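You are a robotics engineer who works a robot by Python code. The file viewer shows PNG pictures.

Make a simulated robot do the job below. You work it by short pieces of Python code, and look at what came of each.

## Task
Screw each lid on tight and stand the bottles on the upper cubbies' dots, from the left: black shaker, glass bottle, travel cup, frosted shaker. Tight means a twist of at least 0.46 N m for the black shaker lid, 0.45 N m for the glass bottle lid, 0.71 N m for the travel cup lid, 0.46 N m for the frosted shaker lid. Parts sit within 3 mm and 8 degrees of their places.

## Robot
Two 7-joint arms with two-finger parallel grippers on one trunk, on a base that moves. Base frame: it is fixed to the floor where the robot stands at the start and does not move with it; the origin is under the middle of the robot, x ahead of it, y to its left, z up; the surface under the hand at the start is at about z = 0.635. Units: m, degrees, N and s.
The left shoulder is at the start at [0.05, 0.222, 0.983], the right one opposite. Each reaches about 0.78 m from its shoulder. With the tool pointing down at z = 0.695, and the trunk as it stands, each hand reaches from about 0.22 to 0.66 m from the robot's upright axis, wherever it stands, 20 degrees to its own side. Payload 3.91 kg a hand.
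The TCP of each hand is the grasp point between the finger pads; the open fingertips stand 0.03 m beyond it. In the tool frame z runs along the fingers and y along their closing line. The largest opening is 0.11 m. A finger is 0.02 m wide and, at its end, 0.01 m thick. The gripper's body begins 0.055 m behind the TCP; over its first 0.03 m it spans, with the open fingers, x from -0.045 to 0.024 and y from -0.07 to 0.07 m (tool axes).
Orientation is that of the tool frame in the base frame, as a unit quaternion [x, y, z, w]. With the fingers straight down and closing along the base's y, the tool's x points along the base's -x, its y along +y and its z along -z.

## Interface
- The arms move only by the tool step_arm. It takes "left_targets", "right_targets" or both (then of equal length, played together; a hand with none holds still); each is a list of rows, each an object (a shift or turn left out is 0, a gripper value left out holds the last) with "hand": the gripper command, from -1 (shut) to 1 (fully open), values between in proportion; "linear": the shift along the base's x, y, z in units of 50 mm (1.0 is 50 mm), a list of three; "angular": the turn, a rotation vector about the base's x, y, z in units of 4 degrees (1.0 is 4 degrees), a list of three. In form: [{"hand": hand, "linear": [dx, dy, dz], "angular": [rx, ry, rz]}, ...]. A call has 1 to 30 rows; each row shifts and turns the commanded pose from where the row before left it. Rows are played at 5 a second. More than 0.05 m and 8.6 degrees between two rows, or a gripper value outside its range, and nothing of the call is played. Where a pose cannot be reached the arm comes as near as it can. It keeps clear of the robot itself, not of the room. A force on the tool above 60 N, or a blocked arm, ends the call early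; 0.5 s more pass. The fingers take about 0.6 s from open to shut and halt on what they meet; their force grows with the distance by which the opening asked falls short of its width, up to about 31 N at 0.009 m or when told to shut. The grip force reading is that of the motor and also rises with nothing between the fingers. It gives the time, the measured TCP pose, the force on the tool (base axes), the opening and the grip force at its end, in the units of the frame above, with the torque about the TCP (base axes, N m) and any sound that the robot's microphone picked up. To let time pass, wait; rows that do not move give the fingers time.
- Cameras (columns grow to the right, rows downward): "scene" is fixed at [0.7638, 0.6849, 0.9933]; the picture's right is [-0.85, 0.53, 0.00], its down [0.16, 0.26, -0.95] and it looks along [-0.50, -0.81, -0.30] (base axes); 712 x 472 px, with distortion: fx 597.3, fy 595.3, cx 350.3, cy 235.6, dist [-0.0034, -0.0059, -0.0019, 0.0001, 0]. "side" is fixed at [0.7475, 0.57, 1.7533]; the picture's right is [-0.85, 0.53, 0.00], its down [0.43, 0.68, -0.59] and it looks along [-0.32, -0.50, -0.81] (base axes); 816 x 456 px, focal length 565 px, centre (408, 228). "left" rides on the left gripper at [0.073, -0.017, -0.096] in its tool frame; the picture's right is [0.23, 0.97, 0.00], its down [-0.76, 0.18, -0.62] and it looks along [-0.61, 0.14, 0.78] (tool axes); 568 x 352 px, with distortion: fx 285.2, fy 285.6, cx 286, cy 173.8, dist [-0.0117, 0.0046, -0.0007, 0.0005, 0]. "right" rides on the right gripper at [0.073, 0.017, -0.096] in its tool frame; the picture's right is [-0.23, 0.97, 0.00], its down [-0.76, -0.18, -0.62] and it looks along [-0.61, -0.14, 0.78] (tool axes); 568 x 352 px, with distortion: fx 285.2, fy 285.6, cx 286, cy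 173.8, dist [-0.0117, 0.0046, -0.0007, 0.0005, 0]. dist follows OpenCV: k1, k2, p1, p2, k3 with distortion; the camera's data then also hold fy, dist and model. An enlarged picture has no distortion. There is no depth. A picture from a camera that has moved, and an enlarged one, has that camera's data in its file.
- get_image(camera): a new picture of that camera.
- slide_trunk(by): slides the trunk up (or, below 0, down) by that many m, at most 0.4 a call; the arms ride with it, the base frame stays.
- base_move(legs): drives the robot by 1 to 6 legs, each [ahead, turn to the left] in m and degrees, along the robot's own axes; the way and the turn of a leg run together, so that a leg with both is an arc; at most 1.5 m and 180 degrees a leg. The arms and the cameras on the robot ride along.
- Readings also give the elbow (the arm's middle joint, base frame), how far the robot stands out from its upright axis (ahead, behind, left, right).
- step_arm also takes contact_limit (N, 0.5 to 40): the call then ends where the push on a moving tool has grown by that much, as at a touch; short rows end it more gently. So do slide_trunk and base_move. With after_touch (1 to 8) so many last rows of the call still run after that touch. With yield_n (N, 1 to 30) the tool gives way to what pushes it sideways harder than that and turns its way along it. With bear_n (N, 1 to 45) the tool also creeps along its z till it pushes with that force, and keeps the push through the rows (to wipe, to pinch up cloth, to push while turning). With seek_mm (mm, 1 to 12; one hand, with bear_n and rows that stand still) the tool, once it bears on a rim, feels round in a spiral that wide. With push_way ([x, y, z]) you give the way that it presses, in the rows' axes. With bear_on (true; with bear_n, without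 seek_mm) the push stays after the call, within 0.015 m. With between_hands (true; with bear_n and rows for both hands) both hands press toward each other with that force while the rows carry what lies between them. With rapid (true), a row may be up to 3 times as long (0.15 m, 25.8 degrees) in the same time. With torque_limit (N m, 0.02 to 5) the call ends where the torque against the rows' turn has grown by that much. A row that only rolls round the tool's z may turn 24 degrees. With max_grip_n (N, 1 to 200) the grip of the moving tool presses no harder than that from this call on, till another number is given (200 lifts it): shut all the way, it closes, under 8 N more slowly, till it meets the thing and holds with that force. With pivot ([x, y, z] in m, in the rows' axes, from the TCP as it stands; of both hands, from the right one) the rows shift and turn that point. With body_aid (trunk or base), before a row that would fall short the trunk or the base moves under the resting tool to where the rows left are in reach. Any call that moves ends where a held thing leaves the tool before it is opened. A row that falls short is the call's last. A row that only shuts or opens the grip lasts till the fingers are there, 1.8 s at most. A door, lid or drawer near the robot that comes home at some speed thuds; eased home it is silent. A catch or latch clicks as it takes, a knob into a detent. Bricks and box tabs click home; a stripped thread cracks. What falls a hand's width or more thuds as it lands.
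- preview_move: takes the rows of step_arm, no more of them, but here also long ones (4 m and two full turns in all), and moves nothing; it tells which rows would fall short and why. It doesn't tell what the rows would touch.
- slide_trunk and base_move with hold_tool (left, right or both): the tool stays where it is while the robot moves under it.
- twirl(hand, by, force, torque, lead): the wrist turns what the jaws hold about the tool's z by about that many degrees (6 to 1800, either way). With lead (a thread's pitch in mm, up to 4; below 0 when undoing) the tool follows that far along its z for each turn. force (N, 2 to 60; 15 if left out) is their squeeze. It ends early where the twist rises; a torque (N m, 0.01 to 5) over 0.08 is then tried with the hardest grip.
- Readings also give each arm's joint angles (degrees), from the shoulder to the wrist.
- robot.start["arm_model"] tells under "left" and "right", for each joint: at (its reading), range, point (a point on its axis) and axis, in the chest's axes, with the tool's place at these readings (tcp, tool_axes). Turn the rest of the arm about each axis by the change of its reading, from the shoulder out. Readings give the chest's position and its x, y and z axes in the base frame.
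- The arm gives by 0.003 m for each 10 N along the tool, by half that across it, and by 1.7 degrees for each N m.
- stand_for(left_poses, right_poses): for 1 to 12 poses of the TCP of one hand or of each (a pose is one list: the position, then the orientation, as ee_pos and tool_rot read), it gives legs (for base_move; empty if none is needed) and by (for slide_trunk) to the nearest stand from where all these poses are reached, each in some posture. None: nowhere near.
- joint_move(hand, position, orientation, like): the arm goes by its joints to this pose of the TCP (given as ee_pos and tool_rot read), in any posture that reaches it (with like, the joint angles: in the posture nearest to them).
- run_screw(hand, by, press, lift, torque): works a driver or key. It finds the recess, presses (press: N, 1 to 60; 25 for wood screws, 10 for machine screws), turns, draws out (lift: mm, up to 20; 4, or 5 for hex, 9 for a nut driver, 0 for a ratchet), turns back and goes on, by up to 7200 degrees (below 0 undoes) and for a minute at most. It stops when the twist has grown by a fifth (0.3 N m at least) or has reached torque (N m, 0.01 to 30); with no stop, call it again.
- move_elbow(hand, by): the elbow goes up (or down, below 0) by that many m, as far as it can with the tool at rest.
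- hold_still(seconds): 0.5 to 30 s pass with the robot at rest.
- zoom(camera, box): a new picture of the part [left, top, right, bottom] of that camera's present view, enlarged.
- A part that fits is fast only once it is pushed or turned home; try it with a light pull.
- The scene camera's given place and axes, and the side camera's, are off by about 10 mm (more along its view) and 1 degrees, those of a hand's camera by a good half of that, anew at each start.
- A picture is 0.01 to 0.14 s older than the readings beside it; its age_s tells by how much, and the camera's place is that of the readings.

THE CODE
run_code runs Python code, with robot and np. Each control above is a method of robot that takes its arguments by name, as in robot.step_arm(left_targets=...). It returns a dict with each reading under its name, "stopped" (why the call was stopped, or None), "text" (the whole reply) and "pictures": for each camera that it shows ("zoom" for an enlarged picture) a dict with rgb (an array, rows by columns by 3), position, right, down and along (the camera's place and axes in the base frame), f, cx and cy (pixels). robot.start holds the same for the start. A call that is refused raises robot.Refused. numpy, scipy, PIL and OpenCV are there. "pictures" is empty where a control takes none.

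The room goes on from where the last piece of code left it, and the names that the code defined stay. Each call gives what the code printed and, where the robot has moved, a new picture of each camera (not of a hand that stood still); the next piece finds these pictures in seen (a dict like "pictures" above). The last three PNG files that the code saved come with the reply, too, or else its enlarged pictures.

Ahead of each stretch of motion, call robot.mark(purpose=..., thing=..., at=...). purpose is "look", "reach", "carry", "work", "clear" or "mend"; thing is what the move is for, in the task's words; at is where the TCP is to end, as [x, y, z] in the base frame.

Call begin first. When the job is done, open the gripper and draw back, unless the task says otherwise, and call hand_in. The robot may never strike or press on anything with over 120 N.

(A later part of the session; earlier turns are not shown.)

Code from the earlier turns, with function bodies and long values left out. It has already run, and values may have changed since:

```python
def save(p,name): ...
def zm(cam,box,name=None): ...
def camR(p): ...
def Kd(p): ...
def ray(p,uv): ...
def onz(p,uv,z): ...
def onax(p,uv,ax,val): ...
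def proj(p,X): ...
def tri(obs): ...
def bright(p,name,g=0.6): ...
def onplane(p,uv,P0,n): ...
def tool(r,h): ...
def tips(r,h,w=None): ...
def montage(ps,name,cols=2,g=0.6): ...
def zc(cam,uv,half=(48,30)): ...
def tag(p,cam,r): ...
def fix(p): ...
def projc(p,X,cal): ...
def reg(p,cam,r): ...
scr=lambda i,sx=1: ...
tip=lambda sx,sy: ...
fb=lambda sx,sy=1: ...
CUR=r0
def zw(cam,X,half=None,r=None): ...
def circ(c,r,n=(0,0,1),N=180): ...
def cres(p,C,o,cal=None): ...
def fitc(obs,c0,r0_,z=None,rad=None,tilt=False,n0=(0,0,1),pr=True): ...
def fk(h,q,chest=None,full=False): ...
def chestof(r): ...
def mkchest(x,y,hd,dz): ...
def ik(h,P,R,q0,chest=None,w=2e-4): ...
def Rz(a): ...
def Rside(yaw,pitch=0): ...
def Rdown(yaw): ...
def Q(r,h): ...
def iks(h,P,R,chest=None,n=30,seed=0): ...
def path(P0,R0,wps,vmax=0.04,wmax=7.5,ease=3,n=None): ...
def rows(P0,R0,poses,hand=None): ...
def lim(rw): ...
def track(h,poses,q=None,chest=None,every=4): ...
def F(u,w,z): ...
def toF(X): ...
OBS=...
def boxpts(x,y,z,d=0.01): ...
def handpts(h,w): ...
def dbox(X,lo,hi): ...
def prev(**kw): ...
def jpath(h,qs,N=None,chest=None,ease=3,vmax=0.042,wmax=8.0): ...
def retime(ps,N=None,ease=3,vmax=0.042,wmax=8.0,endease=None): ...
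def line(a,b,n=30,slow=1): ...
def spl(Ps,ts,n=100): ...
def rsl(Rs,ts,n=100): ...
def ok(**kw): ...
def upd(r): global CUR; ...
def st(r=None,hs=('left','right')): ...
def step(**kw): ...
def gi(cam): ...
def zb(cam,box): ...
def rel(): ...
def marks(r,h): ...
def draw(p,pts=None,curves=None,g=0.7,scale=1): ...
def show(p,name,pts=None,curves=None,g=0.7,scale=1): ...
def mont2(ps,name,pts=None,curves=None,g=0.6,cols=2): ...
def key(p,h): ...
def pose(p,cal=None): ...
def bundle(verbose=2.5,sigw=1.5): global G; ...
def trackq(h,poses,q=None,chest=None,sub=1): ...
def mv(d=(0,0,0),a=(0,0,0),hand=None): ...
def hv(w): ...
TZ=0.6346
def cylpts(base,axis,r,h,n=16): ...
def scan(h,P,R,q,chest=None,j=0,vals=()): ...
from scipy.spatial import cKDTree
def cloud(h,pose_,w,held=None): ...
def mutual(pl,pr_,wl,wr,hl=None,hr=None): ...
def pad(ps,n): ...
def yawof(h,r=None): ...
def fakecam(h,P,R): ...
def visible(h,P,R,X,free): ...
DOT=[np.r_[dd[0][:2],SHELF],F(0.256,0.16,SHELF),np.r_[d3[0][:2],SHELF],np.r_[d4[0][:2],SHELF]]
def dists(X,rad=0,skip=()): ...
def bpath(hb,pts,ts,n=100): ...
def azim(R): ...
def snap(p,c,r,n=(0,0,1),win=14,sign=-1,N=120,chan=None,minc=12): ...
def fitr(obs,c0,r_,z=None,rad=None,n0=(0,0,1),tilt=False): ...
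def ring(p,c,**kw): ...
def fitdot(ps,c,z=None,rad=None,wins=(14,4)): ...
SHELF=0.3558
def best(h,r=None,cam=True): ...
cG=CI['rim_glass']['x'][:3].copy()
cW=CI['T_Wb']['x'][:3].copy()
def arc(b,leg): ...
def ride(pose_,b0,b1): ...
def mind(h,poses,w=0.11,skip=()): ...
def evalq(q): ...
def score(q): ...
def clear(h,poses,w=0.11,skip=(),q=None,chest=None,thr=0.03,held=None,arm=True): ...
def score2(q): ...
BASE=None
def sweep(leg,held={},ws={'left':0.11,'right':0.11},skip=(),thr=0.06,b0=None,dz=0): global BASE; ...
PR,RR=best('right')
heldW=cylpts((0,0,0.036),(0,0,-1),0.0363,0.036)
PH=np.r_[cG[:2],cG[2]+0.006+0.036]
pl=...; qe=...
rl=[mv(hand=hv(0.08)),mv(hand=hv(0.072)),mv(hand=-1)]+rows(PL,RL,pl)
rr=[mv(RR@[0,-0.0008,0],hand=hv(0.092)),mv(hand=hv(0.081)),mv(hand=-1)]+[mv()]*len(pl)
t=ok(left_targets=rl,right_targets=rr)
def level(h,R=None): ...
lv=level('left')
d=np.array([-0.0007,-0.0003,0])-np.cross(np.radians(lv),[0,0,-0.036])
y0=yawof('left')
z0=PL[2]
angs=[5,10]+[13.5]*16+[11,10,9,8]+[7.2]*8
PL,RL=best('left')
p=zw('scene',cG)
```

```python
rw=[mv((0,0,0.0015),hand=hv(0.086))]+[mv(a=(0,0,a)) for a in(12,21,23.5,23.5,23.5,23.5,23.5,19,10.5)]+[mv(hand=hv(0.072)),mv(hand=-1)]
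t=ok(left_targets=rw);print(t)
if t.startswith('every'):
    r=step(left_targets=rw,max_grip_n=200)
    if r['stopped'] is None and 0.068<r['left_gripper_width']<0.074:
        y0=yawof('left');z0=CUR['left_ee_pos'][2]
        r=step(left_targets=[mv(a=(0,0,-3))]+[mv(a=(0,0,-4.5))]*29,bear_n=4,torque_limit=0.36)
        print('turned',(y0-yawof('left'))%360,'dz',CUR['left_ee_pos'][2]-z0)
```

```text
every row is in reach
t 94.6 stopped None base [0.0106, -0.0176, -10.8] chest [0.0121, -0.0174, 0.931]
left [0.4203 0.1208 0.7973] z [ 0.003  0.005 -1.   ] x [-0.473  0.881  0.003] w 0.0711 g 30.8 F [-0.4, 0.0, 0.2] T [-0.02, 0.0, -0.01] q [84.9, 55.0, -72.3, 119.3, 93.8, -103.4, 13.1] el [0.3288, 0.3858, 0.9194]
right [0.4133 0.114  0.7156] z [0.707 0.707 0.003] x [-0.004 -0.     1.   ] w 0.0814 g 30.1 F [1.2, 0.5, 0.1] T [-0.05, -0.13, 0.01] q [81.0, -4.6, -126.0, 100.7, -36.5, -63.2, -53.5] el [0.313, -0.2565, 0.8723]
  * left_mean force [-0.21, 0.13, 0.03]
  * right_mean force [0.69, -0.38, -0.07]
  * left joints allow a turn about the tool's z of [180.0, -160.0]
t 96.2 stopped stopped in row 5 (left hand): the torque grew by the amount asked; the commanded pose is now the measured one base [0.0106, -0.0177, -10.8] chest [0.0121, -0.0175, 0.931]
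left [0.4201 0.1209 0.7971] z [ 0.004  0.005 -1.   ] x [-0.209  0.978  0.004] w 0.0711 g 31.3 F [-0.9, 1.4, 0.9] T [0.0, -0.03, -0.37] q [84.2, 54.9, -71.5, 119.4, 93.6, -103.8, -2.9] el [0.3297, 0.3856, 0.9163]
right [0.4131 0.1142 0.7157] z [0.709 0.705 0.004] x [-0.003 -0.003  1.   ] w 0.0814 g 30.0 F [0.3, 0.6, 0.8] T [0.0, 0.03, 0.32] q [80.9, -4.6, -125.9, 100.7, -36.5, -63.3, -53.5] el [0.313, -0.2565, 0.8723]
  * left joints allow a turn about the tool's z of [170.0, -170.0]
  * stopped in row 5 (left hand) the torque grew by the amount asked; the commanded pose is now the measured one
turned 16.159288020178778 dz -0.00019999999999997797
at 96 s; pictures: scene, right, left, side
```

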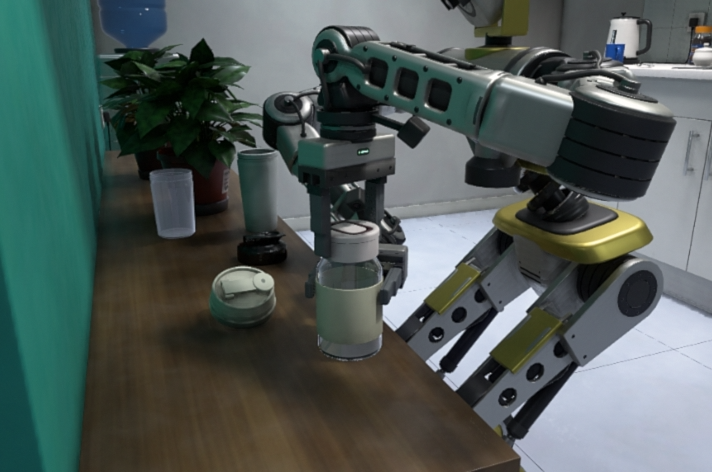

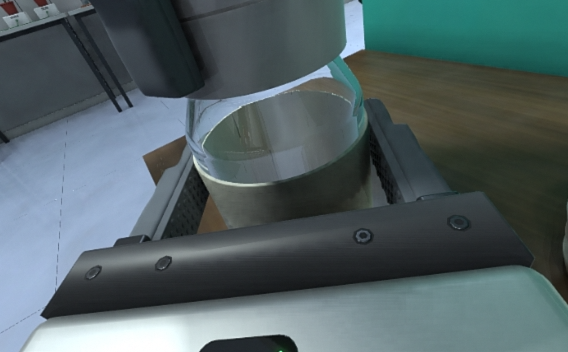

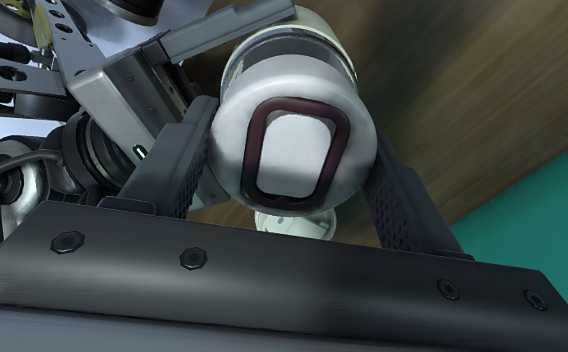

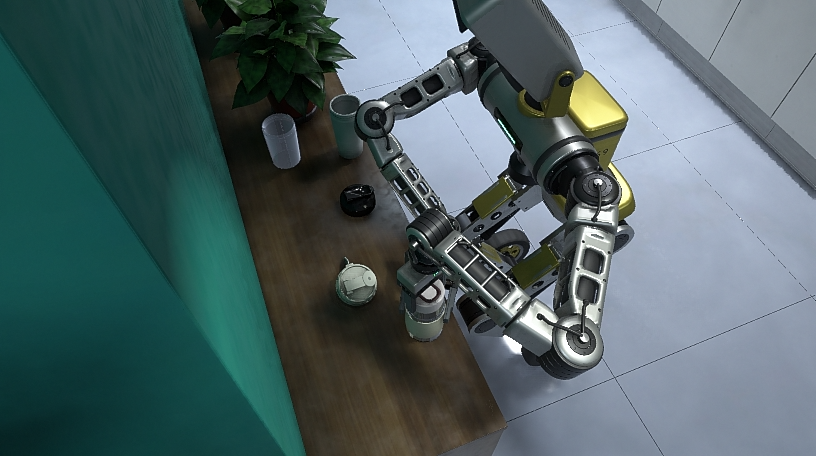

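```python
y0=yawof('left')
r=step(left_targets=[mv(a=(0,0,-2))]*4+[mv(a=(0,0,-1.5))]*2+[mv()]*2,torque_limit=1.4)
print('turned',(y0-yawof('left'))%360)
```

```text
t 98.7 stopped None base [0.0106, -0.0176, -10.8] chest [0.0121, -0.0174, 0.931]
left [0.4214 0.1221 0.7959] z [ 0.003  0.    -1.   ] x [-0.052  0.999 -0.   ] w 0.0711 g 31.0 F [-0.8, -0.3, 0.5] T [0.0, 0.0, 0.7] q [83.8, 54.9, -71.1, 119.2, 93.4, -103.9, -12.2] el [0.327, 0.3857, 0.9161]
right [0.4132 0.1138 0.715 ] z [0.729 0.685 0.003] x [-0.004 -0.     1.   ] w 0.0814 g 30.9 F [0.8, 1.4, 1.2] T [0.02, -0.02, -0.66] q [80.4, -5.2, -125.5, 100.5, -35.0, -64.9, -54.9] el [0.3128, -0.2565, 0.8737]
  * left_mean force [-0.41, -0.45, -0.2]
  * right_mean force [0.59, 1.38, 0.53]
  * left joints allow a turn about the tool's z of [150.0, -180.0]
turned 9.090646474378815
at 99 s; pictures: scene, right, left, side
```

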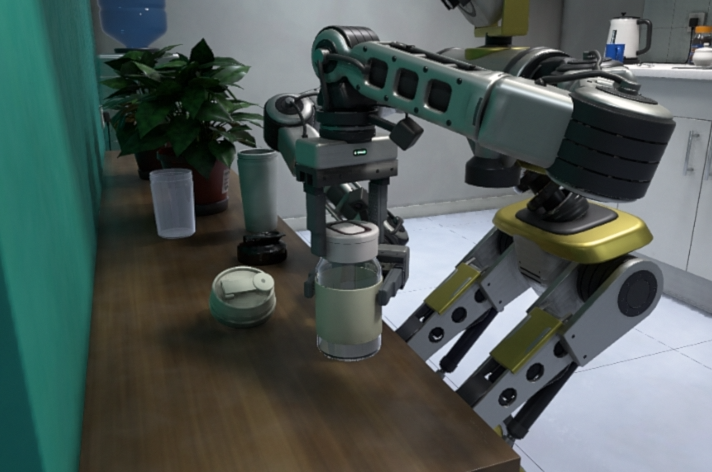

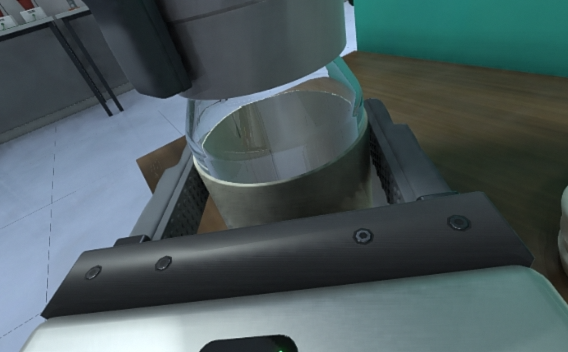

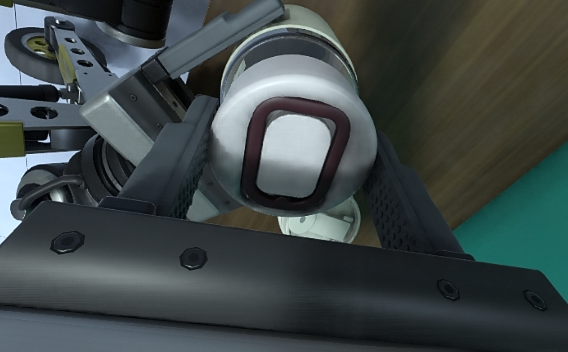

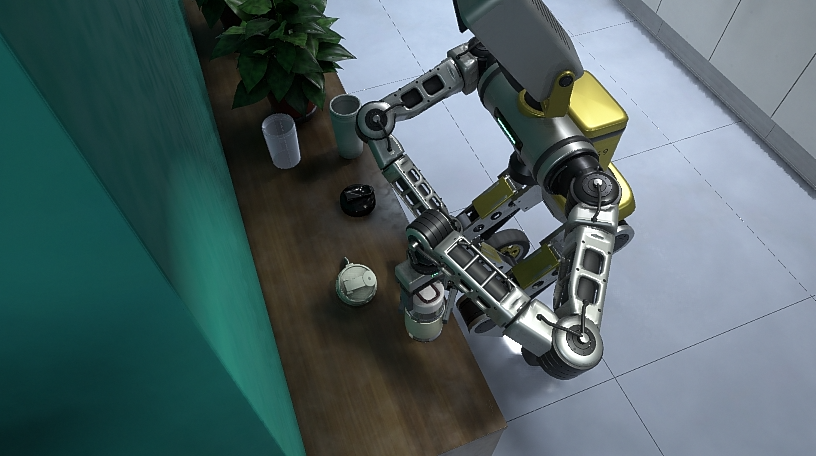

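```python
PR,RR=best('right');bP=PR+RR@np.array([-0.0805,0,0.0109]);print(bP)
E4=[zw('scene',bP+[0,0,0.03],(75,50)),zw('side',bP+[0,0,0.04])]
mont2(E4,'m1.png',marks(CUR,'right'),[circ(bP+[0,0,0.0245],0.041),circ(bP+[0,0,0.094],0.041)])
hg=np.array([-0.0805,0,0.0109]);heldG=np.vstack([cylpts(hg,(1,0,0),0.041,0.11),cylpts(hg+[0.11,0,0],(1,0,0),0.037,0.056)])
bcur=np.array(CUR['robot x, y, heading'])
def evalstand(h,b,hb_,dot,yawF,q0,entry,dz=-0.222,w=0.082):
    global BASE
    ch=mkchest(*b,dz);BASE=b;d0=toF(dot)
    ps=bpath(hb_,entry+[(d0[0],d0[1],SHELF,yawF)],np.linspace(0,1,len(entry)+1),9);q=q0;m={};emax=0
    for p,r in ps:
        q,e,a=ik(h,p,r,q,ch);emax=max(emax,e);pts=fk(h,q,ch,True)[2];fa=np.linspace(pts[3],pts[5],10)
        o=dists(np.vstack([fa,p-0.14*r[:,2]]),0.05,('glass','travel','frost','plant','pot'))
        Y=(fa-np.r_[b[:2],0])@Rz(b[2]);o['trunk']=(Y[:,0]-0.05-0.07).min()
        for k in('knee','div','top','shelf','trunk'): m[k]=min(m.get(k,9),o[k])
    BASE=None;return np.round(q),round(emax,4),{k:round(float(v),3) for k,v in m.items()}
for L in(0.12,0.15,0.18):
    for th in(35,45,55):
        b=arc(bcur,[-L,th]);print(L,th,np.round(b,3),*evalstand('right',b,hg,DOT[1],-12,np.array([75,0,-125,105,-35,-75,-55.]),[(0.24,-0.06,0.42,-5),(0.25,0.05,0.385,-11)]))
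```

```text
[0.4218 0.1221 0.6349]
m1.png tile 816 475
0.12 35 [-0.107 -0.031 24.2  ] [ 47.  -3. -78.  41. -43. -84. -67.] 0.0 {'knee': 0.015, 'div': 0.009, 'top': 0.056, 'shelf': 0.031, 'trunk': 0.113}
0.12 45 [-0.104 -0.041 34.2  ] [ 39.   8. -64.  55. -51. -89. -73.] 0.0 {'knee': -0.014, 'div': 0.0, 'top': 0.054, 'shelf': 0.031, 'trunk': 0.084}
0.12 55 [-0.1   -0.051 44.2  ] [ 29.  17. -50.  67. -56. -91. -77.] 0.0 {'knee': -0.034, 'div': -0.005, 'top': 0.062, 'shelf': 0.031, 'trunk': 0.052}
0.15 35 [-0.136 -0.035 24.2  ] [ 52.  -9. -85.  25. -34. -77. -60.] 0.0 {'knee': 0.04, 'div': 0.019, 'top': 0.071, 'shelf': 0.031, 'trunk': 0.14}
0.15 45 [-0.133 -0.047 34.2  ] [ 44.   7. -69.  46. -45. -85. -68.] 0.0 {'knee': 0.012, 'div': 0.006, 'top': 0.055, 'shelf': 0.031, 'trunk': 0.109}
0.15 55 [-0.128 -0.059 44.2  ] [ 35.  17. -54.  60. -52. -89. -74.] 0.0 {'knee': -0.013, 'div': -0.0, 'top': 0.056, 'shelf': 0.031, 'trunk': 0.075}
0.18 35 [-0.165 -0.038 24.2  ] [ 55. -15. -97.   8. -23. -67. -55.] 0.0069 {'knee': 0.064, 'div': 0.029, 'top': 0.082, 'shelf': 0.031, 'trunk': 0.16}
0.18 45 [-0.161 -0.053 34.2  ] [ 50.   3. -76.  33. -37. -80. -63.] 0.0 {'knee': 0.043, 'div': 0.015, 'top': 0.067, 'shelf': 0.031, 'trunk': 0.136}
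0.18 55 [-0.155 -0.067 44.2  ] [ 41.  16. -59.  51. -46. -86. -70.] 0.0 {'knee': 0.012, 'div': 0.005, 'top': 0.055, 'shelf': 0.031, 'trunk': 0.099}
at 99 s; pictures: m1.png
```

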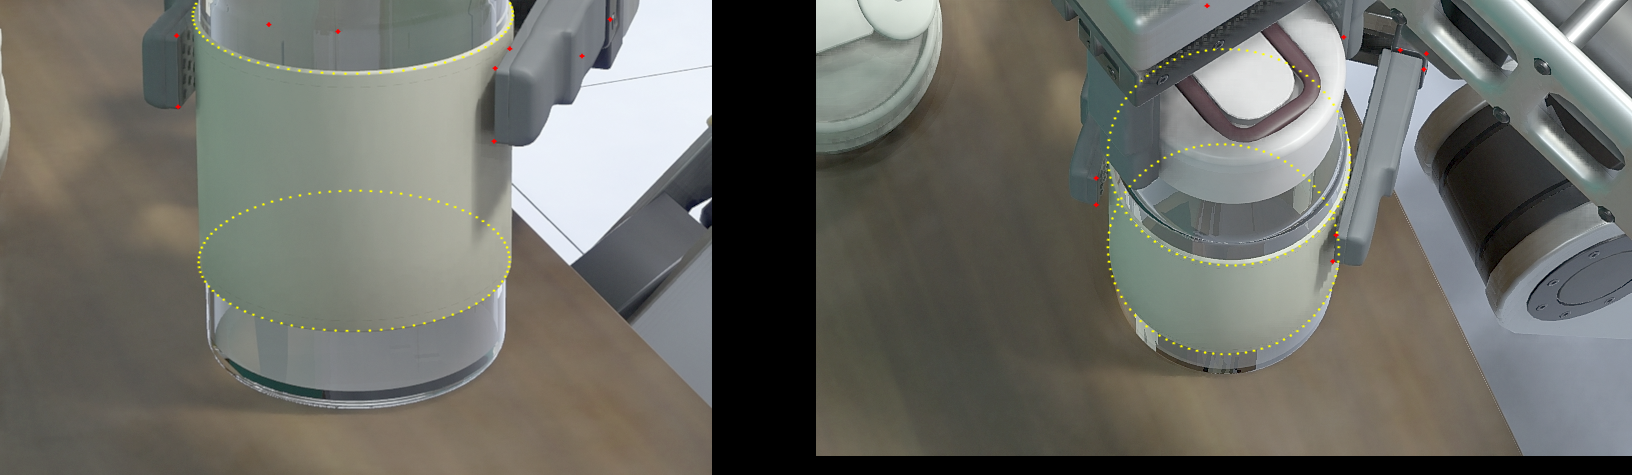

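```python
q00=np.array([75,0,-125,105,-35,-75,-55.])
for legs in([[-0.17,45]],[[-0.18,50]],[[-0.12,-25],[-0.07,55]],[[-0.13,-35],[-0.07,60]],[[-0.13,-35],[-0.09,70]],[[-0.20,-40],[0,65]]):
    b=bcur
    for l in legs:b=arc(b,l)
    for yf in(-12,-19):
        print(legs,yf,np.round(b,3),*evalstand('right',b,hg,DOT[1],yf,q00,[(0.235,-0.06,0.42,-5),(0.245,0.05,0.385,yf+2)]))
```

```text
[[-0.17, 45]] -12 [-0.152 -0.051 34.2  ] [ 49.   5. -74.  38. -39. -82. -65.] 0.0 {'knee': 0.036, 'div': 0.012, 'top': 0.061, 'shelf': 0.031, 'trunk': 0.13}
[[-0.17, 45]] -19 [-0.152 -0.051 34.2  ] [ 52.  -7. -72.  16. -39. -80. -60.] 0.0 {'knee': 0.036, 'div': 0.029, 'top': 0.08, 'shelf': 0.031, 'trunk': 0.13}
[[-0.18, 50]] -12 [-0.158 -0.06  39.2  ] [ 46.  10. -68.  43. -41. -84. -66.] 0.0 {'knee': 0.029, 'div': 0.009, 'top': 0.057, 'shelf': 0.031, 'trunk': 0.122}
[[-0.18, 50]] -19 [-0.158 -0.06  39.2  ] [ 49.   2. -66.  28. -41. -85. -64.] 0.0 {'knee': 0.029, 'div': 0.022, 'top': 0.073, 'shelf': 0.031, 'trunk': 0.122}
[[-0.12, -25], [-0.07, 55]] -12 [-0.165  0.039 19.2  ] [ 54.  -0. -94.  35. -28. -76. -58.] 0.0 {'knee': 0.044, 'div': 0.021, 'top': 0.078, 'shelf': 0.031, 'trunk': 0.161}
[[-0.12, -25], [-0.07, 55]] -19 [-0.165  0.039 19.2  ] [ 54. -15. -92.   8. -28. -70. -55.] 0.0002 {'knee': 0.044, 'div': 0.047, 'top': 0.089, 'shelf': 0.031, 'trunk': 0.158}
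[[-0.13, -35], [-0.07, 60]] -12 [-0.166  0.061 14.2  ] [  57.   -5. -103.   30.  -23.  -72.  -55.] 0.0 {'knee': 0.035, 'div': 0.026, 'top': 0.081, 'shelf': 0.031, 'trunk': 0.164}
[[-0.13, -35], [-0.07, 60]] -19 [-0.166  0.061 14.2  ] [ 54. -17. -97.   8. -26. -67. -54.] 0.003 {'knee': 0.035, 'div': 0.049, 'top': 0.086, 'shelf': 0.031, 'trunk': 0.155}
[[-0.13, -35], [-0.09, 70]] -12 [-0.185  0.059 24.2  ] [ 53.  11. -89.  45. -30. -77. -60.] 0.0 {'knee': 0.05, 'div': 0.019, 'top': 0.075, 'shelf': 0.031, 'trunk': 0.15}
[[-0.13, -35], [-0.09, 70]] -19 [-0.185  0.059 24.2  ] [ 53.   4. -86.  33. -29. -79. -60.] 0.0 {'knee': 0.05, 'div': 0.033, 'top': 0.086, 'shelf': 0.031, 'trunk': 0.15}
[[-0.2, -40], [0, 65]] -12 [-0.158  0.083 14.2  ] [ 55.   3. -97.  43. -28. -76. -58.] 0.0 {'knee': 0.035, 'div': 0.02, 'top': 0.077, 'shelf': 0.031, 'trunk': 0.151}
[[-0.2, -40], [0, 65]] -19 [-0.158  0.083 14.2  ] [ 54.  -5. -94.  31. -27. -77. -59.] 0.0 {'knee': 0.035, 'div': 0.035, 'top': 0.089, 'shelf': 0.031, 'trunk': 0.151}
at 99 s; pictures: none, as the robot has not moved
```

```python
OBS.pop('glass',None)
PL,RL=tool(CUR,'left');PR,RR=tool(CUR,'right');yl=yawof('left');print(yl)
Ppark=np.r_[bcur[:2],0]+Rz(bcur[2])@np.array([0.42,0.29,0.885])
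ps=list(zip(spl([PL,PL+[0,0.002,0.045],Ppark],[0,0.4,1]),rsl([RL,Rdown(yl+15),Rdown(yl+65)],[0,0.3,1])))
pl=[(PL,RL)]+retime(ps);N=len(pl)
pr_=[(PR,RR)]*5+retime([(PR,RR)]+line((PR,RR),(PR+[0,0,0.018],RR)),N=N-5)
print(lim(rows(PL,RL,pl)));clear('left',pl);mutual(pl,pr_,0.1,0.082,None,heldG)
rl=rows(PL,RL,pl,[hv(0.092)]+[1]*(N-1));rr=rows(PR,RR,pr_)
t=ok(left_targets=rl,right_targets=rr);print(t)
if t.startswith('every'):
    robot.mark(purpose='clear',thing='glass bottle lid',at=Ppark.tolist())
    r=step(left_targets=rl,right_targets=rr)
    leg=[-0.175,48];b1=arc(bcur,leg);print(b1)
    q=Q(CUR,'right');PR,RR=tool(CUR,'right')
    for t_ in np.linspace(0,1,6):
        b=arc(bcur,[leg[0]*t_,leg[1]*t_]);ch=mkchest(*b,CUR['chest position'][2]-0.9845);q,e,a=ik('right',PR,RR,q,ch);pts=fk('right',q,ch,True)[2]
        o=dists(np.linspace(pts[3],pts[5],8),0.06);k=min(o,key=o.get);print(np.round(q),np.round(pts[3],2),round(e,4),k,round(o[k],3),'L gap',np.round(cKDTree(cloud('left',ride(tool(CUR,'left'),bcur,b),0.11)).query(cloud('right',(PR,RR),0.082,heldG))[0].min(),3))
    sweep(leg)
```

```text
-87.00006331472805
(12, np.float64(0.0209), np.float64(7.56))
left clear: []
mutual [0.013 0.013 0.013 0.012 0.015 0.02  0.024 0.029 0.038 0.036 0.036 0.036]
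every row is in reach
t 101.8 stopped None base [0.0106, -0.0176, -10.8] chest [0.0134, -0.0167, 0.9334]
left [0.4777 0.1875 0.8859] z [-0.01   0.002 -1.   ] x [-0.92   0.392  0.01 ] w 0.1101 g 0.1 F [0.4, 0.3, 0.2] T [0.01, 0.04, 0.0] q [102.9, 58.7, -79.5, 101.1, 101.7, -110.0, 32.6] el [0.3082, 0.3994, 0.9737]
right [0.4128 0.1143 0.7319] z [0.715 0.699 0.005] x [-0.005 -0.002  1.   ] w 0.0814 g 30.5 F [0.6, 0.4, -2.5] T [-0.05, -0.01, -0.01] q [82.4, -4.2, -124.4, 102.6, -34.1, -63.6, -55.3] el [0.3131, -0.2608, 0.8812]
  * left joints allow a turn about the tool's z of [200.0, -140.0]
  * right joints allow a turn about the tool's z of [200.0, -140.0]
[-0.1548 -0.0564 37.2   ]
[  82.   -4. -124.  102.  -34.  -63.  -55.] [ 0.31 -0.26  0.88] 0.0 top 0.045 L gap 0.038
[  84.    5. -125.  104.  -34.  -65.  -53.] [ 0.32 -0.25  0.89] 0.0 top 0.045 L gap 0.059
[  86.   15. -127.  105.  -34.  -67.  -51.] [ 0.32 -0.25  0.9 ] 0.0 top 0.045 L gap 0.143
[  88.   25. -129.  107.  -34.  -68.  -49.] [ 0.32 -0.24  0.91] 0.0 top 0.045 L gap 0.235
[  89.   35. -132.  108.  -35.  -69.  -47.] [ 0.32 -0.23  0.92] 0.0 top 0.045 L gap 0.32
[  91.   45. -134.  108.  -35.  -69.  -45.] [ 0.32 -0.23  0.92] 0.0 top 0.045 L gap 0.398
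left []
right [('hand', 'top', 0.049, 0.0), ('hand', 'lidT', 0.05, 0.0), ('fore', 'top', 0.055, 0.0)]
knee gap 0.07 end [-0.1548 -0.0564 37.2   ]
at 102 s; pictures: scene, right, left, side
```

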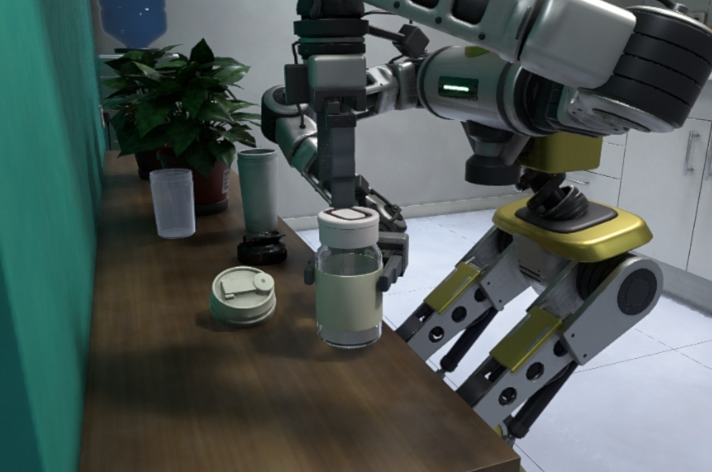

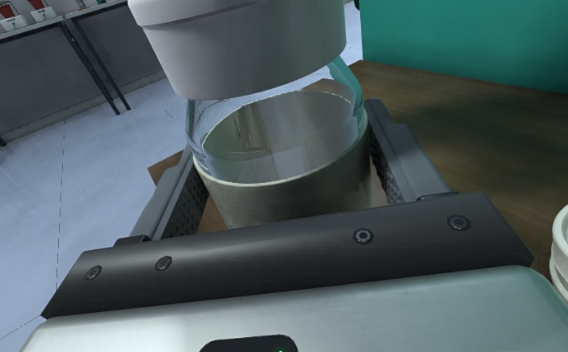

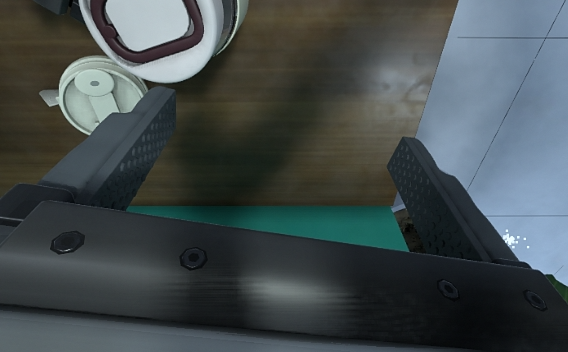

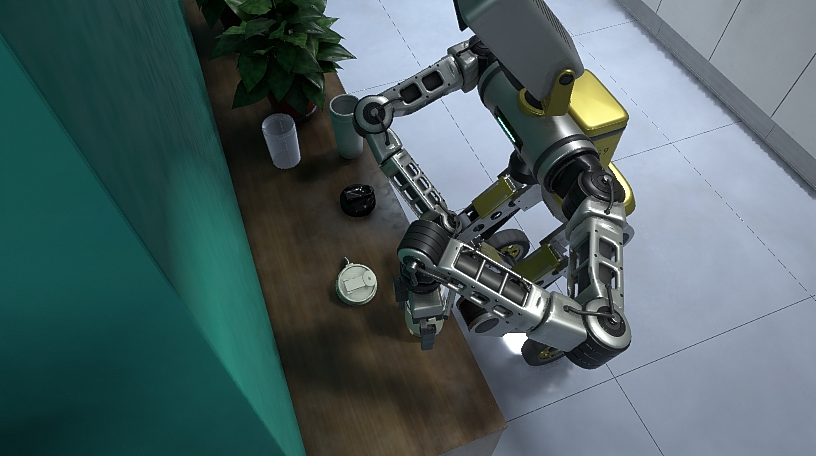

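```python
robot.mark(purpose='carry',thing='glass bottle',at=(DOT[1]-Rside(-17)@hg).tolist())
r=upd(robot.base_move(legs=[leg],hold_tool='right'));st()
```

```text
t 109.4 stopped None base [-0.1512, -0.0529, 36.8] chest [-0.1525, -0.0552, 0.933]
left [0.0114 0.4269 0.8864] z [-0.004 -0.001 -1.   ] x [-0.911 -0.412  0.004] w 0.1101 g 0.0 F [-0.1, 0.6, 0.2] T [0.0, 0.02, -0.01] q [104.6, 58.9, -81.3, 101.3, 102.2, -109.3, 32.7] el [-0.2602, 0.4465, 0.9771]
right [0.4153 0.1106 0.7316] z [0.719 0.695 0.002] x [-0.    -0.003  1.   ] w 0.0814 g 31.0 F [-0.1, 0.5, -2.1] T [-0.02, 0.02, 0.02] q [90.8, 45.6, -133.3, 108.7, -35.2, -68.8, -46.0] el [0.317, -0.2359, 0.9197]
at 109 s; pictures: scene, right, left, side
```

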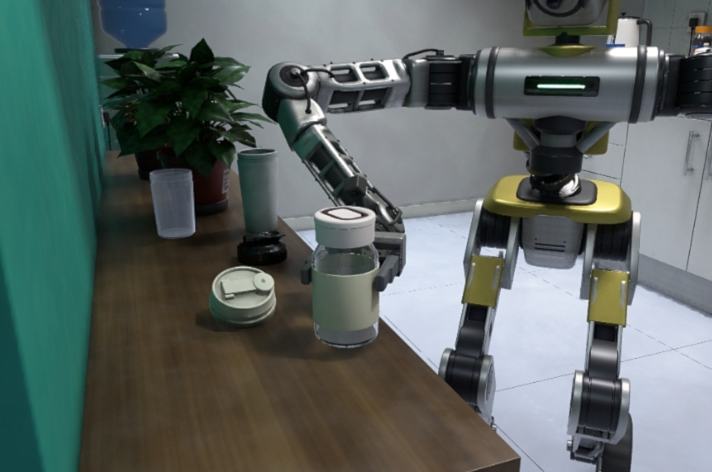

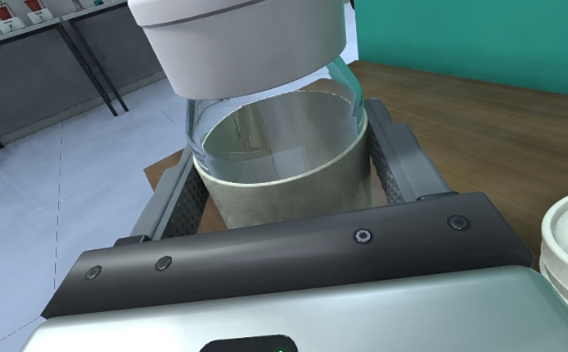

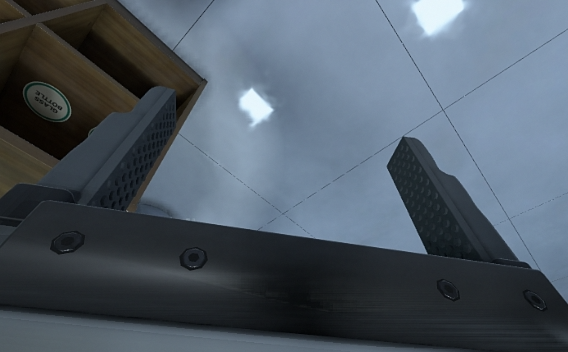

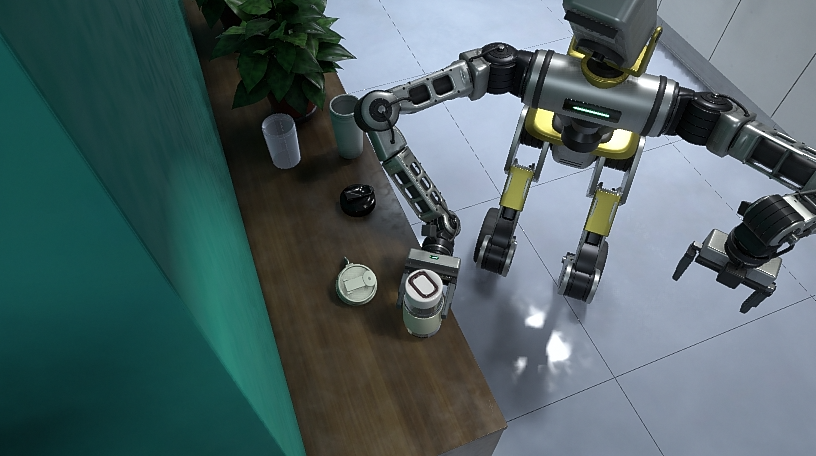

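```python
PR,RR=best('right');b0=toF(PR+RR@hg);print(b0,CUR['trunk travel left (down, up)'])
dT=CUR['trunk travel left (down, up)'][0]+0.003
ps=bpath(hg,[(*b0,azim(RR)),(0.25,-0.055,0.652,17),(0.238,-0.075,0.42-dT,-5)],[0,0.6,1]);ps[0]=(PR,RR)
pr1=retime(ps,vmax=0.032,wmax=6);print(lim(rows(PR,RR,pr1)));q1=track('right',pr1,every=3);clear('right',pr1,w=0.082,held=heldG,thr=0.04)
c,Rc=chestof(CUR);ch2=(c+[0,0,dT],Rc);low=(pr1[-1][0]+[0,0,dT],pr1[-1][1])
clear('right',[low],w=0.082,held=heldG,thr=0.06,q=q1,chest=ch2)
d0=toF(DOT[1])
ps=bpath(hg,[(0.238,-0.075,0.42,-5),(0.243,0.05,0.385,-14),(d0[0],d0[1],SHELF,-16)],[0,0.55,1])
pr2=retime(ps,vmax=0.03);track('right',pr2,q1,ch2,every=3);clear('right',pr2,w=0.082,held=heldG,thr=0.04,q=q1,chest=ch2)
print(ok(right_targets=rows(PR,RR,pr1)))
```

```text
[0.2603 0.0744 0.6512] [-0.174, 0.309]
(12, np.float64(0.029), np.float64(5.43))
0 [0.408 0.113 0.732] [  90.   45. -133.  110.  -34.  -71.  -47.] el [ 0.32 -0.23  0.92] 
3 [0.337 0.131 0.732] [  83.   33. -126.  116.  -21.  -96.  -58.] el [ 0.31 -0.17  0.89] 
6 [0.285 0.151 0.732] [  60.   21. -100.  109.  -29. -114.  -80.] el [ 0.27 -0.13  0.79] 
9 [0.27  0.165 0.689] [  39.    7.  -80.   89.  -50. -114.  -90.] el [ 0.18 -0.1   0.7 ] 
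11 [0.269 0.169 0.672] [  37.    3.  -77.   81.  -53. -114.  -88.] el [ 0.16 -0.09  0.7 ] 
right clear: [('held', 'top', 0.016, 0)]
right clear: [('elbow', 'knee', -0.006, 0), ('upper', 'knee', 0.011, 0), ('fore', 'knee', 0.013, 0), ('held', 'top', 0.048, 0)]
0 [0.277 0.168 0.498] [  37.    3.  -76.   80.  -53. -114.  -88.] el [ 0.16 -0.09  0.53] 
3 [0.344 0.154 0.479] [  39.    4.  -71.   69.  -49. -108.  -82.] el [ 0.18 -0.09  0.53] 
6 [0.424 0.134 0.457] [ 42.   5. -67.  54. -46. -97. -75.] el [ 0.19 -0.09  0.55] 
9 [0.49  0.113 0.438] [ 47.   4. -65.  37. -44. -85. -67.] el [ 0.2  -0.07  0.56] 
10 [0.497 0.111 0.436] [ 47.   3. -65.  34. -44. -84. -66.] el [ 0.2  -0.07  0.57] 
right clear: [('elbow', 'knee', -0.005, 0), ('held', 'shelf', 0.0, 10), ('upper', 'knee', 0.012, 0), ('fore', 'knee', 0.014, 0), ('fore', 'div', 0.016, 10), ('finger', 'div', 0.022, 10), ('body', 'div', 0.027, 10), ('body', 'shelf', 0.033, 10), ('held', 'loop', 0.037, 9), ('held', 'div', 0.038, 10), ('held', 'top', 0.039, 1)]
every row is in reach
at 109 s; pictures: scene, side
```

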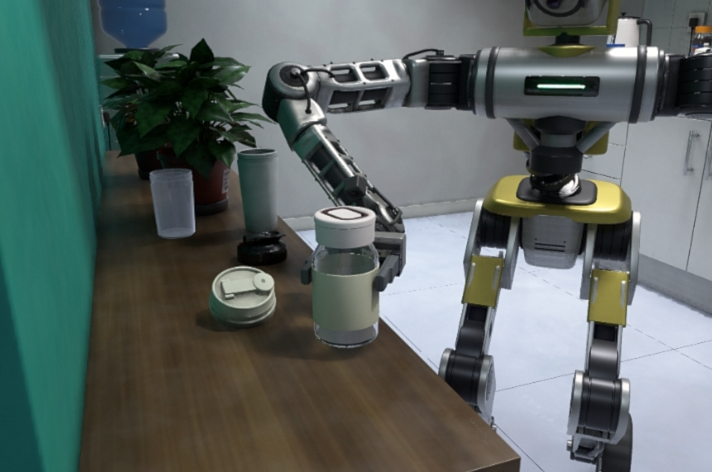

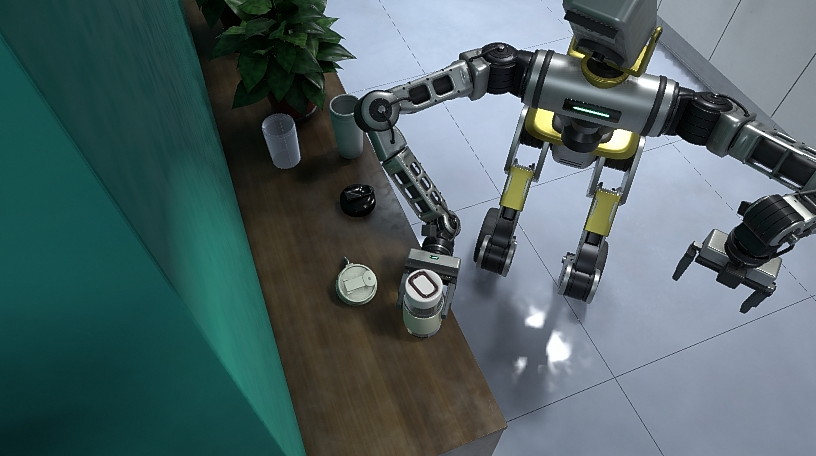

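```python
for ye,ym in((18,-2),(24,2)):
    ps=bpath(hg,[(*b0,azim(RR)),(0.252,-0.05,0.652,(44+ye)/2),(0.238,-0.068,0.425-dT,ye)],[0,0.62,1]);ps[0]=(PR,RR)
    pr1=retime(ps,vmax=0.032,wmax=6);print(ye,lim(rows(PR,RR,pr1)));q1=track('right',pr1,every=3);clear('right',pr1,w=0.082,held=heldG,thr=0.04)
    low=(pr1[-1][0]+[0,0,dT],pr1[-1][1])
    for f_ in(0.3,0.6,1): clear('right',[(pr1[-1][0]+[0,0,dT*f_],pr1[-1][1])],w=0.082,held=heldG,thr=0.05,q=q1,chest=(c+[0,0,dT*f_],Rc))
    ps=bpath(hg,[(0.238,-0.068,0.425,ye),(0.238,0.05,0.39,ym),(d0[0],d0[1],SHELF,-15)],[0,0.55,1])
    pr2=retime(ps,vmax=0.03,wmax=5);track('right',pr2,q1,ch2,every=3);clear('right',pr2,w=0.082,held=heldG,thr=0.04,q=q1,chest=ch2)
```

```text
18 (9, np.float64(0.0305), np.float64(5.72))
0 [0.407 0.113 0.732] [  90.   45. -133.  110.  -34.  -70.  -47.] el [ 0.32 -0.23  0.92] 
3 [0.332 0.13  0.732] [  85.   35. -128.  118.  -26.  -91.  -57.] el [ 0.32 -0.18  0.9 ] 
6 [0.279 0.157 0.702] [  73.   18. -120.  108.  -17. -113.  -62.] el [ 0.28 -0.1   0.84] 
8 [0.277 0.163 0.676] [  65.   15. -115.  100.  -20. -114.  -64.] el [ 0.27 -0.09  0.8 ] 
right clear: [('held', 'top', 0.016, 0)]
right clear: [('finger', 'top', 0.026, 0), ('held', 'top', 0.027, 0)]
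right clear: [('elbow', 'top', 0.006, 0), ('upper', 'top', 0.023, 0), ('fore', 'top', 0.028, 0), ('held', 'top', 0.03, 0), ('finger', 'top', 0.041, 0)]
right clear: [('elbow', 'top', -0.03, 0), ('upper', 'top', -0.013, 0), ('fore', 'top', -0.008, 0), ('held', 'top', 0.039, 0)]
0 [0.283 0.163 0.504] [  65.   15. -115.   99.  -20. -114.  -63.] el [ 0.26 -0.09  0.63] 
3 [0.347 0.153 0.484] [  63.   15. -110.   85.  -15. -111.  -61.] el [ 0.26 -0.09  0.62] 
6 [0.426 0.137 0.46 ] [  61.   12. -106.   63.  -11. -102.  -58.] el [ 0.25 -0.08  0.61] 
9 [0.49  0.114 0.439] [  59.    7. -104.   40.   -9.  -91.  -56.] el [ 0.23 -0.06  0.6 ] 
10 [0.496 0.111 0.436] [  58.    6. -104.   36.   -8.  -89.  -55.] el [ 0.23 -0.06  0.6 ] 
right clear: [('elbow', 'top', -0.03, 0), ('upper', 'top', -0.013, 0), ('fore', 'top', -0.008, 0), ('held', 'shelf', 0.0, 10), ('fore', 'div', 0.008, 10), ('finger', 'div', 0.022, 10), ('body', 'div', 0.026, 10), ('held', 'top', 0.032, 1), ('body', 'shelf', 0.034, 10), ('held', 'loop', 0.037, 9), ('held', 'div', 0.038, 10)]
24 (9, np.float64(0.0292), np.float64(5.15))
0 [0.407 0.113 0.732] [  90.   45. -133.  110.  -34.  -70.  -47.] el [ 0.32 -0.23  0.92] 
3 [0.335 0.129 0.732] [  86.   37. -129.  118.  -28.  -88.  -56.] el [ 0.32 -0.19  0.9 ] 
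6 [0.279 0.156 0.701] [  74.   20. -122.  110.  -20. -109.  -61.] el [ 0.29 -0.11  0.84] 
8 [0.277 0.162 0.676] [  70.   16. -121.  103.  -20. -111.  -60.] el [ 0.28 -0.1   0.82] 
right clear: [('held', 'top', 0.016, 0), ('finger', 'top', 0.039, 8)]
right clear: [('finger', 'top', 0.023, 0), ('held', 'top', 0.028, 0)]
right clear: [('elbow', 'top', 0.018, 0), ('held', 'top', 0.03, 0), ('upper', 'top', 0.035, 0), ('fore', 'top', 0.037, 0), ('finger', 'top', 0.039, 0)]
right clear: [('elbow', 'top', -0.037, 0), ('upper', 'top', -0.02, 0), ('fore', 'top', -0.015, 0), ('held', 'top', 0.04, 0), ('fore', 'knee', 0.046, 0)]
0 [0.283 0.161 0.504] [  69.   16. -121.  102.  -19. -111.  -59.] el [ 0.28 -0.1   0.65] 
3 [0.344 0.152 0.485] [  67.   16. -116.   89.  -14. -108.  -57.] el [ 0.27 -0.1   0.64] 
6 [0.424 0.137 0.46 ] [  64.   13. -111.   67.   -8. -102.  -55.] el [ 0.26 -0.09  0.62] 
9 [0.49  0.114 0.439] [  60.    7. -108.   41.   -5.  -91.  -54.] el [ 0.23 -0.06  0.61] 
10 [0.496 0.111 0.436] [  60.    5. -108.   36.   -4.  -89.  -54.] el [ 0.23 -0.06  0.61] 
right clear: [('elbow', 'top', -0.039, 2), ('upper', 'top', -0.022, 2), ('fore', 'top', -0.017, 2), ('held', 'shelf', 0.0, 10), ('fore', 'div', 0.008, 10), ('finger', 'div', 0.022, 10), ('body', 'div', 0.025, 6), ('held', 'top', 0.032, 1), ('body', 'shelf', 0.034, 10), ('held', 'loop', 0.037, 8), ('held', 'div', 0.038, 10)]
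at 109 s; pictures: none, as the robot has not moved
```

```python
def armgap(h,q,ch,keys=('top','knee','div','shelf')):
    pts=fk(h,q,ch,True)[2];o={}
    for X,rad in((np.linspace(pts[3],pts[5],10),0.045),(np.linspace(pts[1],pts[3],8),0.05),(pts[3][None],0.065)):
        d=dists(X,rad)
        for k in keys:o[k]=round(float(min(o.get(k,9),d[k])),3)
    return np.round(pts[3],2),o
for ye in(0,6,12):
    R=Rside(ye);P=F(0.238,-0.068,0.425)-R@hg
    o=scan('right',P,R,np.array([37,3,-77,81,-53,-110,-88.]),ch2,j=0,vals=(35,42,48,54,60))
    for q in o: print(ye,np.round(q[:7]),*armgap('right',q[:7],ch2))
R=Rside(-15);P=DOT[1]-R@hg
for q in scan('right',P,R,np.array([47,3,-65,34,-44,-84,-66.]),ch2,j=0,vals=(44,48,52,56)): print('final',np.round(q[:7]),*armgap('right',q[:7],ch2))
```

```text
0 [  35.    6.  -75.   86.  -55. -109.  -90.] [ 0.17 -0.11  0.52] {'top': 0.098, 'knee': 0.005, 'div': 0.125, 'shelf': 0.147}
0 [  42.    8.  -84.   86.  -45. -115.  -85.] [ 0.19 -0.1   0.54] {'top': 0.068, 'knee': 0.034, 'div': 0.122, 'shelf': 0.152}
0 [  48.    8.  -91.   86.  -37. -119.  -80.] [ 0.21 -0.09  0.56] {'top': 0.045, 'knee': 0.059, 'div': 0.112, 'shelf': 0.163}
0 [  54.    7.  -99.   86.  -27. -122.  -74.] [ 0.22 -0.07  0.58] {'top': 0.027, 'knee': 0.075, 'div': 0.094, 'shelf': 0.179}
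0 [  60.    6. -106.   86.  -17. -124.  -67.] [ 0.23 -0.06  0.61] {'top': 0.015, 'knee': 0.08, 'div': 0.077, 'shelf': 0.2}
6 [  35.   10.  -77.   91.  -54. -105.  -90.] [ 0.18 -0.13  0.52] {'top': 0.086, 'knee': 0.015, 'div': 0.104, 'shelf': 0.139}
6 [  42.   11.  -86.   91.  -45. -111.  -85.] [ 0.2  -0.12  0.54] {'top': 0.056, 'knee': 0.04, 'div': 0.102, 'shelf': 0.146}
6 [  48.   12.  -93.   91.  -38. -115.  -80.] [ 0.22 -0.1   0.56] {'top': 0.034, 'knee': 0.057, 'div': 0.107, 'shelf': 0.159}
6 [  54.   11. -100.   91.  -29. -118.  -75.] [ 0.23 -0.09  0.59] {'top': 0.015, 'knee': 0.067, 'div': 0.099, 'shelf': 0.176}
6 [  60.    9. -107.   91.  -20. -121.  -68.] [ 0.24 -0.08  0.61] {'top': 0.003, 'knee': 0.076, 'div': 0.082, 'shelf': 0.197}
12 [  35.   14.  -79.   96.  -53. -101.  -89.] [ 0.19 -0.14  0.52] {'top': 0.074, 'knee': 0.017, 'div': 0.083, 'shelf': 0.133}
12 [  42.   15.  -87.   96.  -46. -106.  -85.] [ 0.21 -0.13  0.55] {'top': 0.045, 'knee': 0.039, 'div': 0.083, 'shelf': 0.143}
12 [  48.   15.  -94.   96.  -39. -110.  -80.] [ 0.23 -0.12  0.57] {'top': 0.022, 'knee': 0.052, 'div': 0.088, 'shelf': 0.156}
12 [  54.   15. -101.   96.  -32. -114.  -75.] [ 0.24 -0.11  0.59] {'top': 0.003, 'knee': 0.06, 'div': 0.099, 'shelf': 0.174}
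12 [  60.   13. -108.   96.  -24. -116.  -69.] [ 0.25 -0.09  0.61] {'top': -0.009, 'knee': 0.066, 'div': 0.09, 'shelf': 0.195}
final [ 44.   3. -56.  36. -54. -81. -68.] [ 0.19 -0.07  0.56] {'top': 0.066, 'knee': 0.043, 'div': 0.022, 'shelf': 0.046}
final [ 48.   5. -70.  36. -40. -85. -65.] [ 0.21 -0.07  0.57] {'top': 0.048, 'knee': 0.061, 'div': 0.018, 'shelf': 0.046}
final [ 52.   6. -83.  36. -28. -87. -62.] [ 0.22 -0.07  0.58] {'top': 0.034, 'knee': 0.077, 'div': 0.015, 'shelf': 0.046}
final [ 56.   6. -96.  36. -16. -88. -58.] [ 0.22 -0.07  0.59] {'top': 0.024, 'knee': 0.093, 'div': 0.013, 'shelf': 0.046}
at 109 s; pictures: none, as the robot has not moved
```

```python
ye=5
ps=bpath(hg,[(*b0,azim(RR)),(0.252,-0.052,0.652,22),(0.238,-0.07,0.425-dT,ye)],[0,0.62,1]);ps[0]=(PR,RR)
pr1=retime(ps,vmax=0.032,wmax=6);print(lim(rows(PR,RR,pr1)));q1=track('right',pr1,every=3);clear('right',pr1,w=0.082,held=heldG,thr=0.04)
t=ok(right_targets=rows(PR,RR,pr1));print(t)
if t.startswith('every'):
    r=step(right_targets=rows(PR,RR,pr1))
    c,Rc=chestof(CUR);dT=CUR['trunk travel left (down, up)'][0]+0.003;print(dT)
    for f_ in(0,0.3,0.6,0.8,1): print(armgap('right',Q(CUR,'right'),(c+[0,0,dT*f_],Rc)))
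    sweep([0,0],held={'right':heldG},ws={'left':0.11,'right':0.082},dz=dT)
```

```text
(10, np.float64(0.0311), np.float64(5.84))
0 [0.407 0.113 0.732] [  90.   45. -133.  110.  -34.  -71.  -47.] el [ 0.32 -0.23  0.92] 
3 [0.33  0.131 0.732] [  83.   33. -126.  117.  -22.  -96.  -58.] el [ 0.31 -0.17  0.89] 
6 [0.28  0.154 0.72 ] [  59.   20. -101.  107.  -30. -114.  -79.] el [ 0.27 -0.12  0.78] 
9 [0.274 0.166 0.676] [  45.   11.  -90.   90.  -41. -114.  -82.] el [ 0.21 -0.11  0.73] 
right clear: [('held', 'top', 0.016, 0)]
every row is in reach
t 111.9 stopped None base [-0.1512, -0.0529, 36.8] chest [-0.1516, -0.0561, 0.9235]
left [0.0113 0.427  0.8865] z [-0.004 -0.001 -1.   ] x [-0.911 -0.412  0.004] w 0.1101 g 0.0 F [-0.2, -0.3, 0.3] T [0.04, 0.0, -0.02] q [105.0, 58.3, -80.2, 100.4, 102.6, -110.7, 32.8] el [-0.2561, 0.4465, 0.9679]
right [0.2753 0.166  0.6756] z [ 0.996  0.09  -0.003] x [0.003 0.    1.   ] w 0.0814 g 30.1 F [0.0, 1.1, -2.5] T [0.02, 0.03, -0.01] q [47.7, 11.0, -91.0, 92.2, -38.7, -115.5, -82.4] el [0.2184, -0.1037, 0.7228]
  * right joints allow a turn about the tool's z of [220.0, -90.0]
-0.163
(array([ 0.22, -0.1 ,  0.72]), {'top': 0.058, 'knee': 0.195, 'div': 0.137, 'shelf': 0.313})
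(array([ 0.22, -0.1 ,  0.68]), {'top': 0.029, 'knee': 0.151, 'div': 0.117, 'shelf': 0.266})
(array([ 0.22, -0.1 ,  0.63]), {'top': 0.02, 'knee': 0.11, 'div': 0.109, 'shelf': 0.219})
(array([ 0.22, -0.1 ,  0.59]), {'top': 0.023, 'knee': 0.084, 'div': 0.109, 'shelf': 0.188})
(array([ 0.22, -0.1 ,  0.56]), {'top': 0.036, 'knee': 0.06, 'div': 0.109, 'shelf': 0.157})
left []
right [('elbow', 'top', 0.013, 0.6), ('held', 'top', 0.028, 0.5), ('upper', 'top', 0.03, 0.6), ('fore', 'top', 0.035, 0.6), ('hand', 'top', 0.036, 0.4), ('fore', 'knee', 0.055, 1.0), ('elbow', 'knee', 0.059, 1.0)]
knee gap 0.159 end [-0.1512 -0.0529 36.8   ]
at 112 s; pictures: scene, right, side
```

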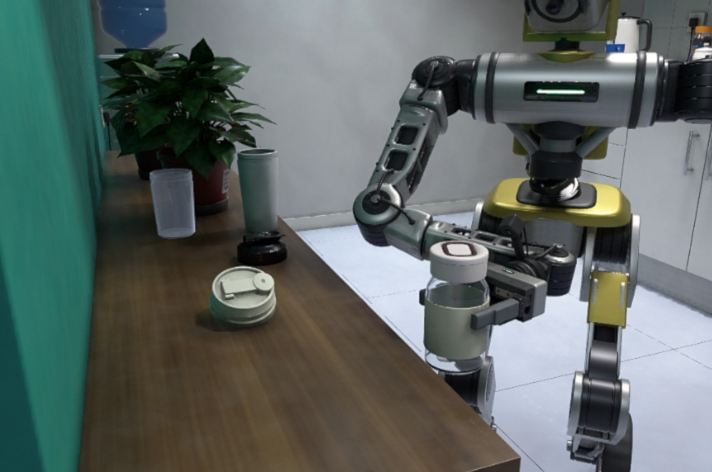

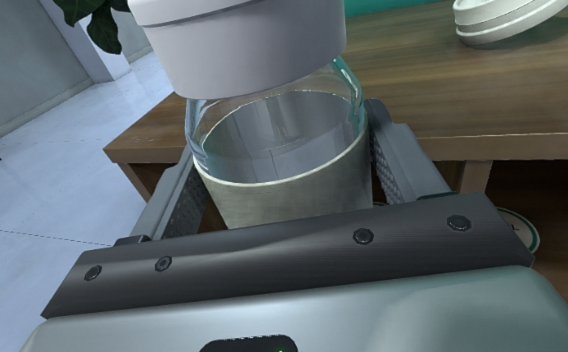

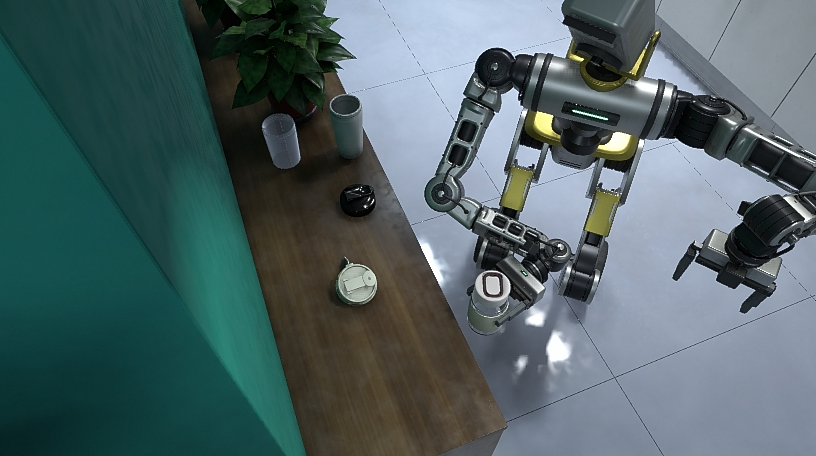

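```python
el=np.array(CUR['right_elbow']);print(toF(el))
p=zw('scene',el);show(p,'m1.png',np.array([el]+[F(toF(el)[0],w,z) for w in(0,-0.02,-0.04) for z in(0.68,0.72,0.76)]))
```

```text
[ 0.5166 -0.0855  0.7228]
at 112 s; pictures: m1.png
```

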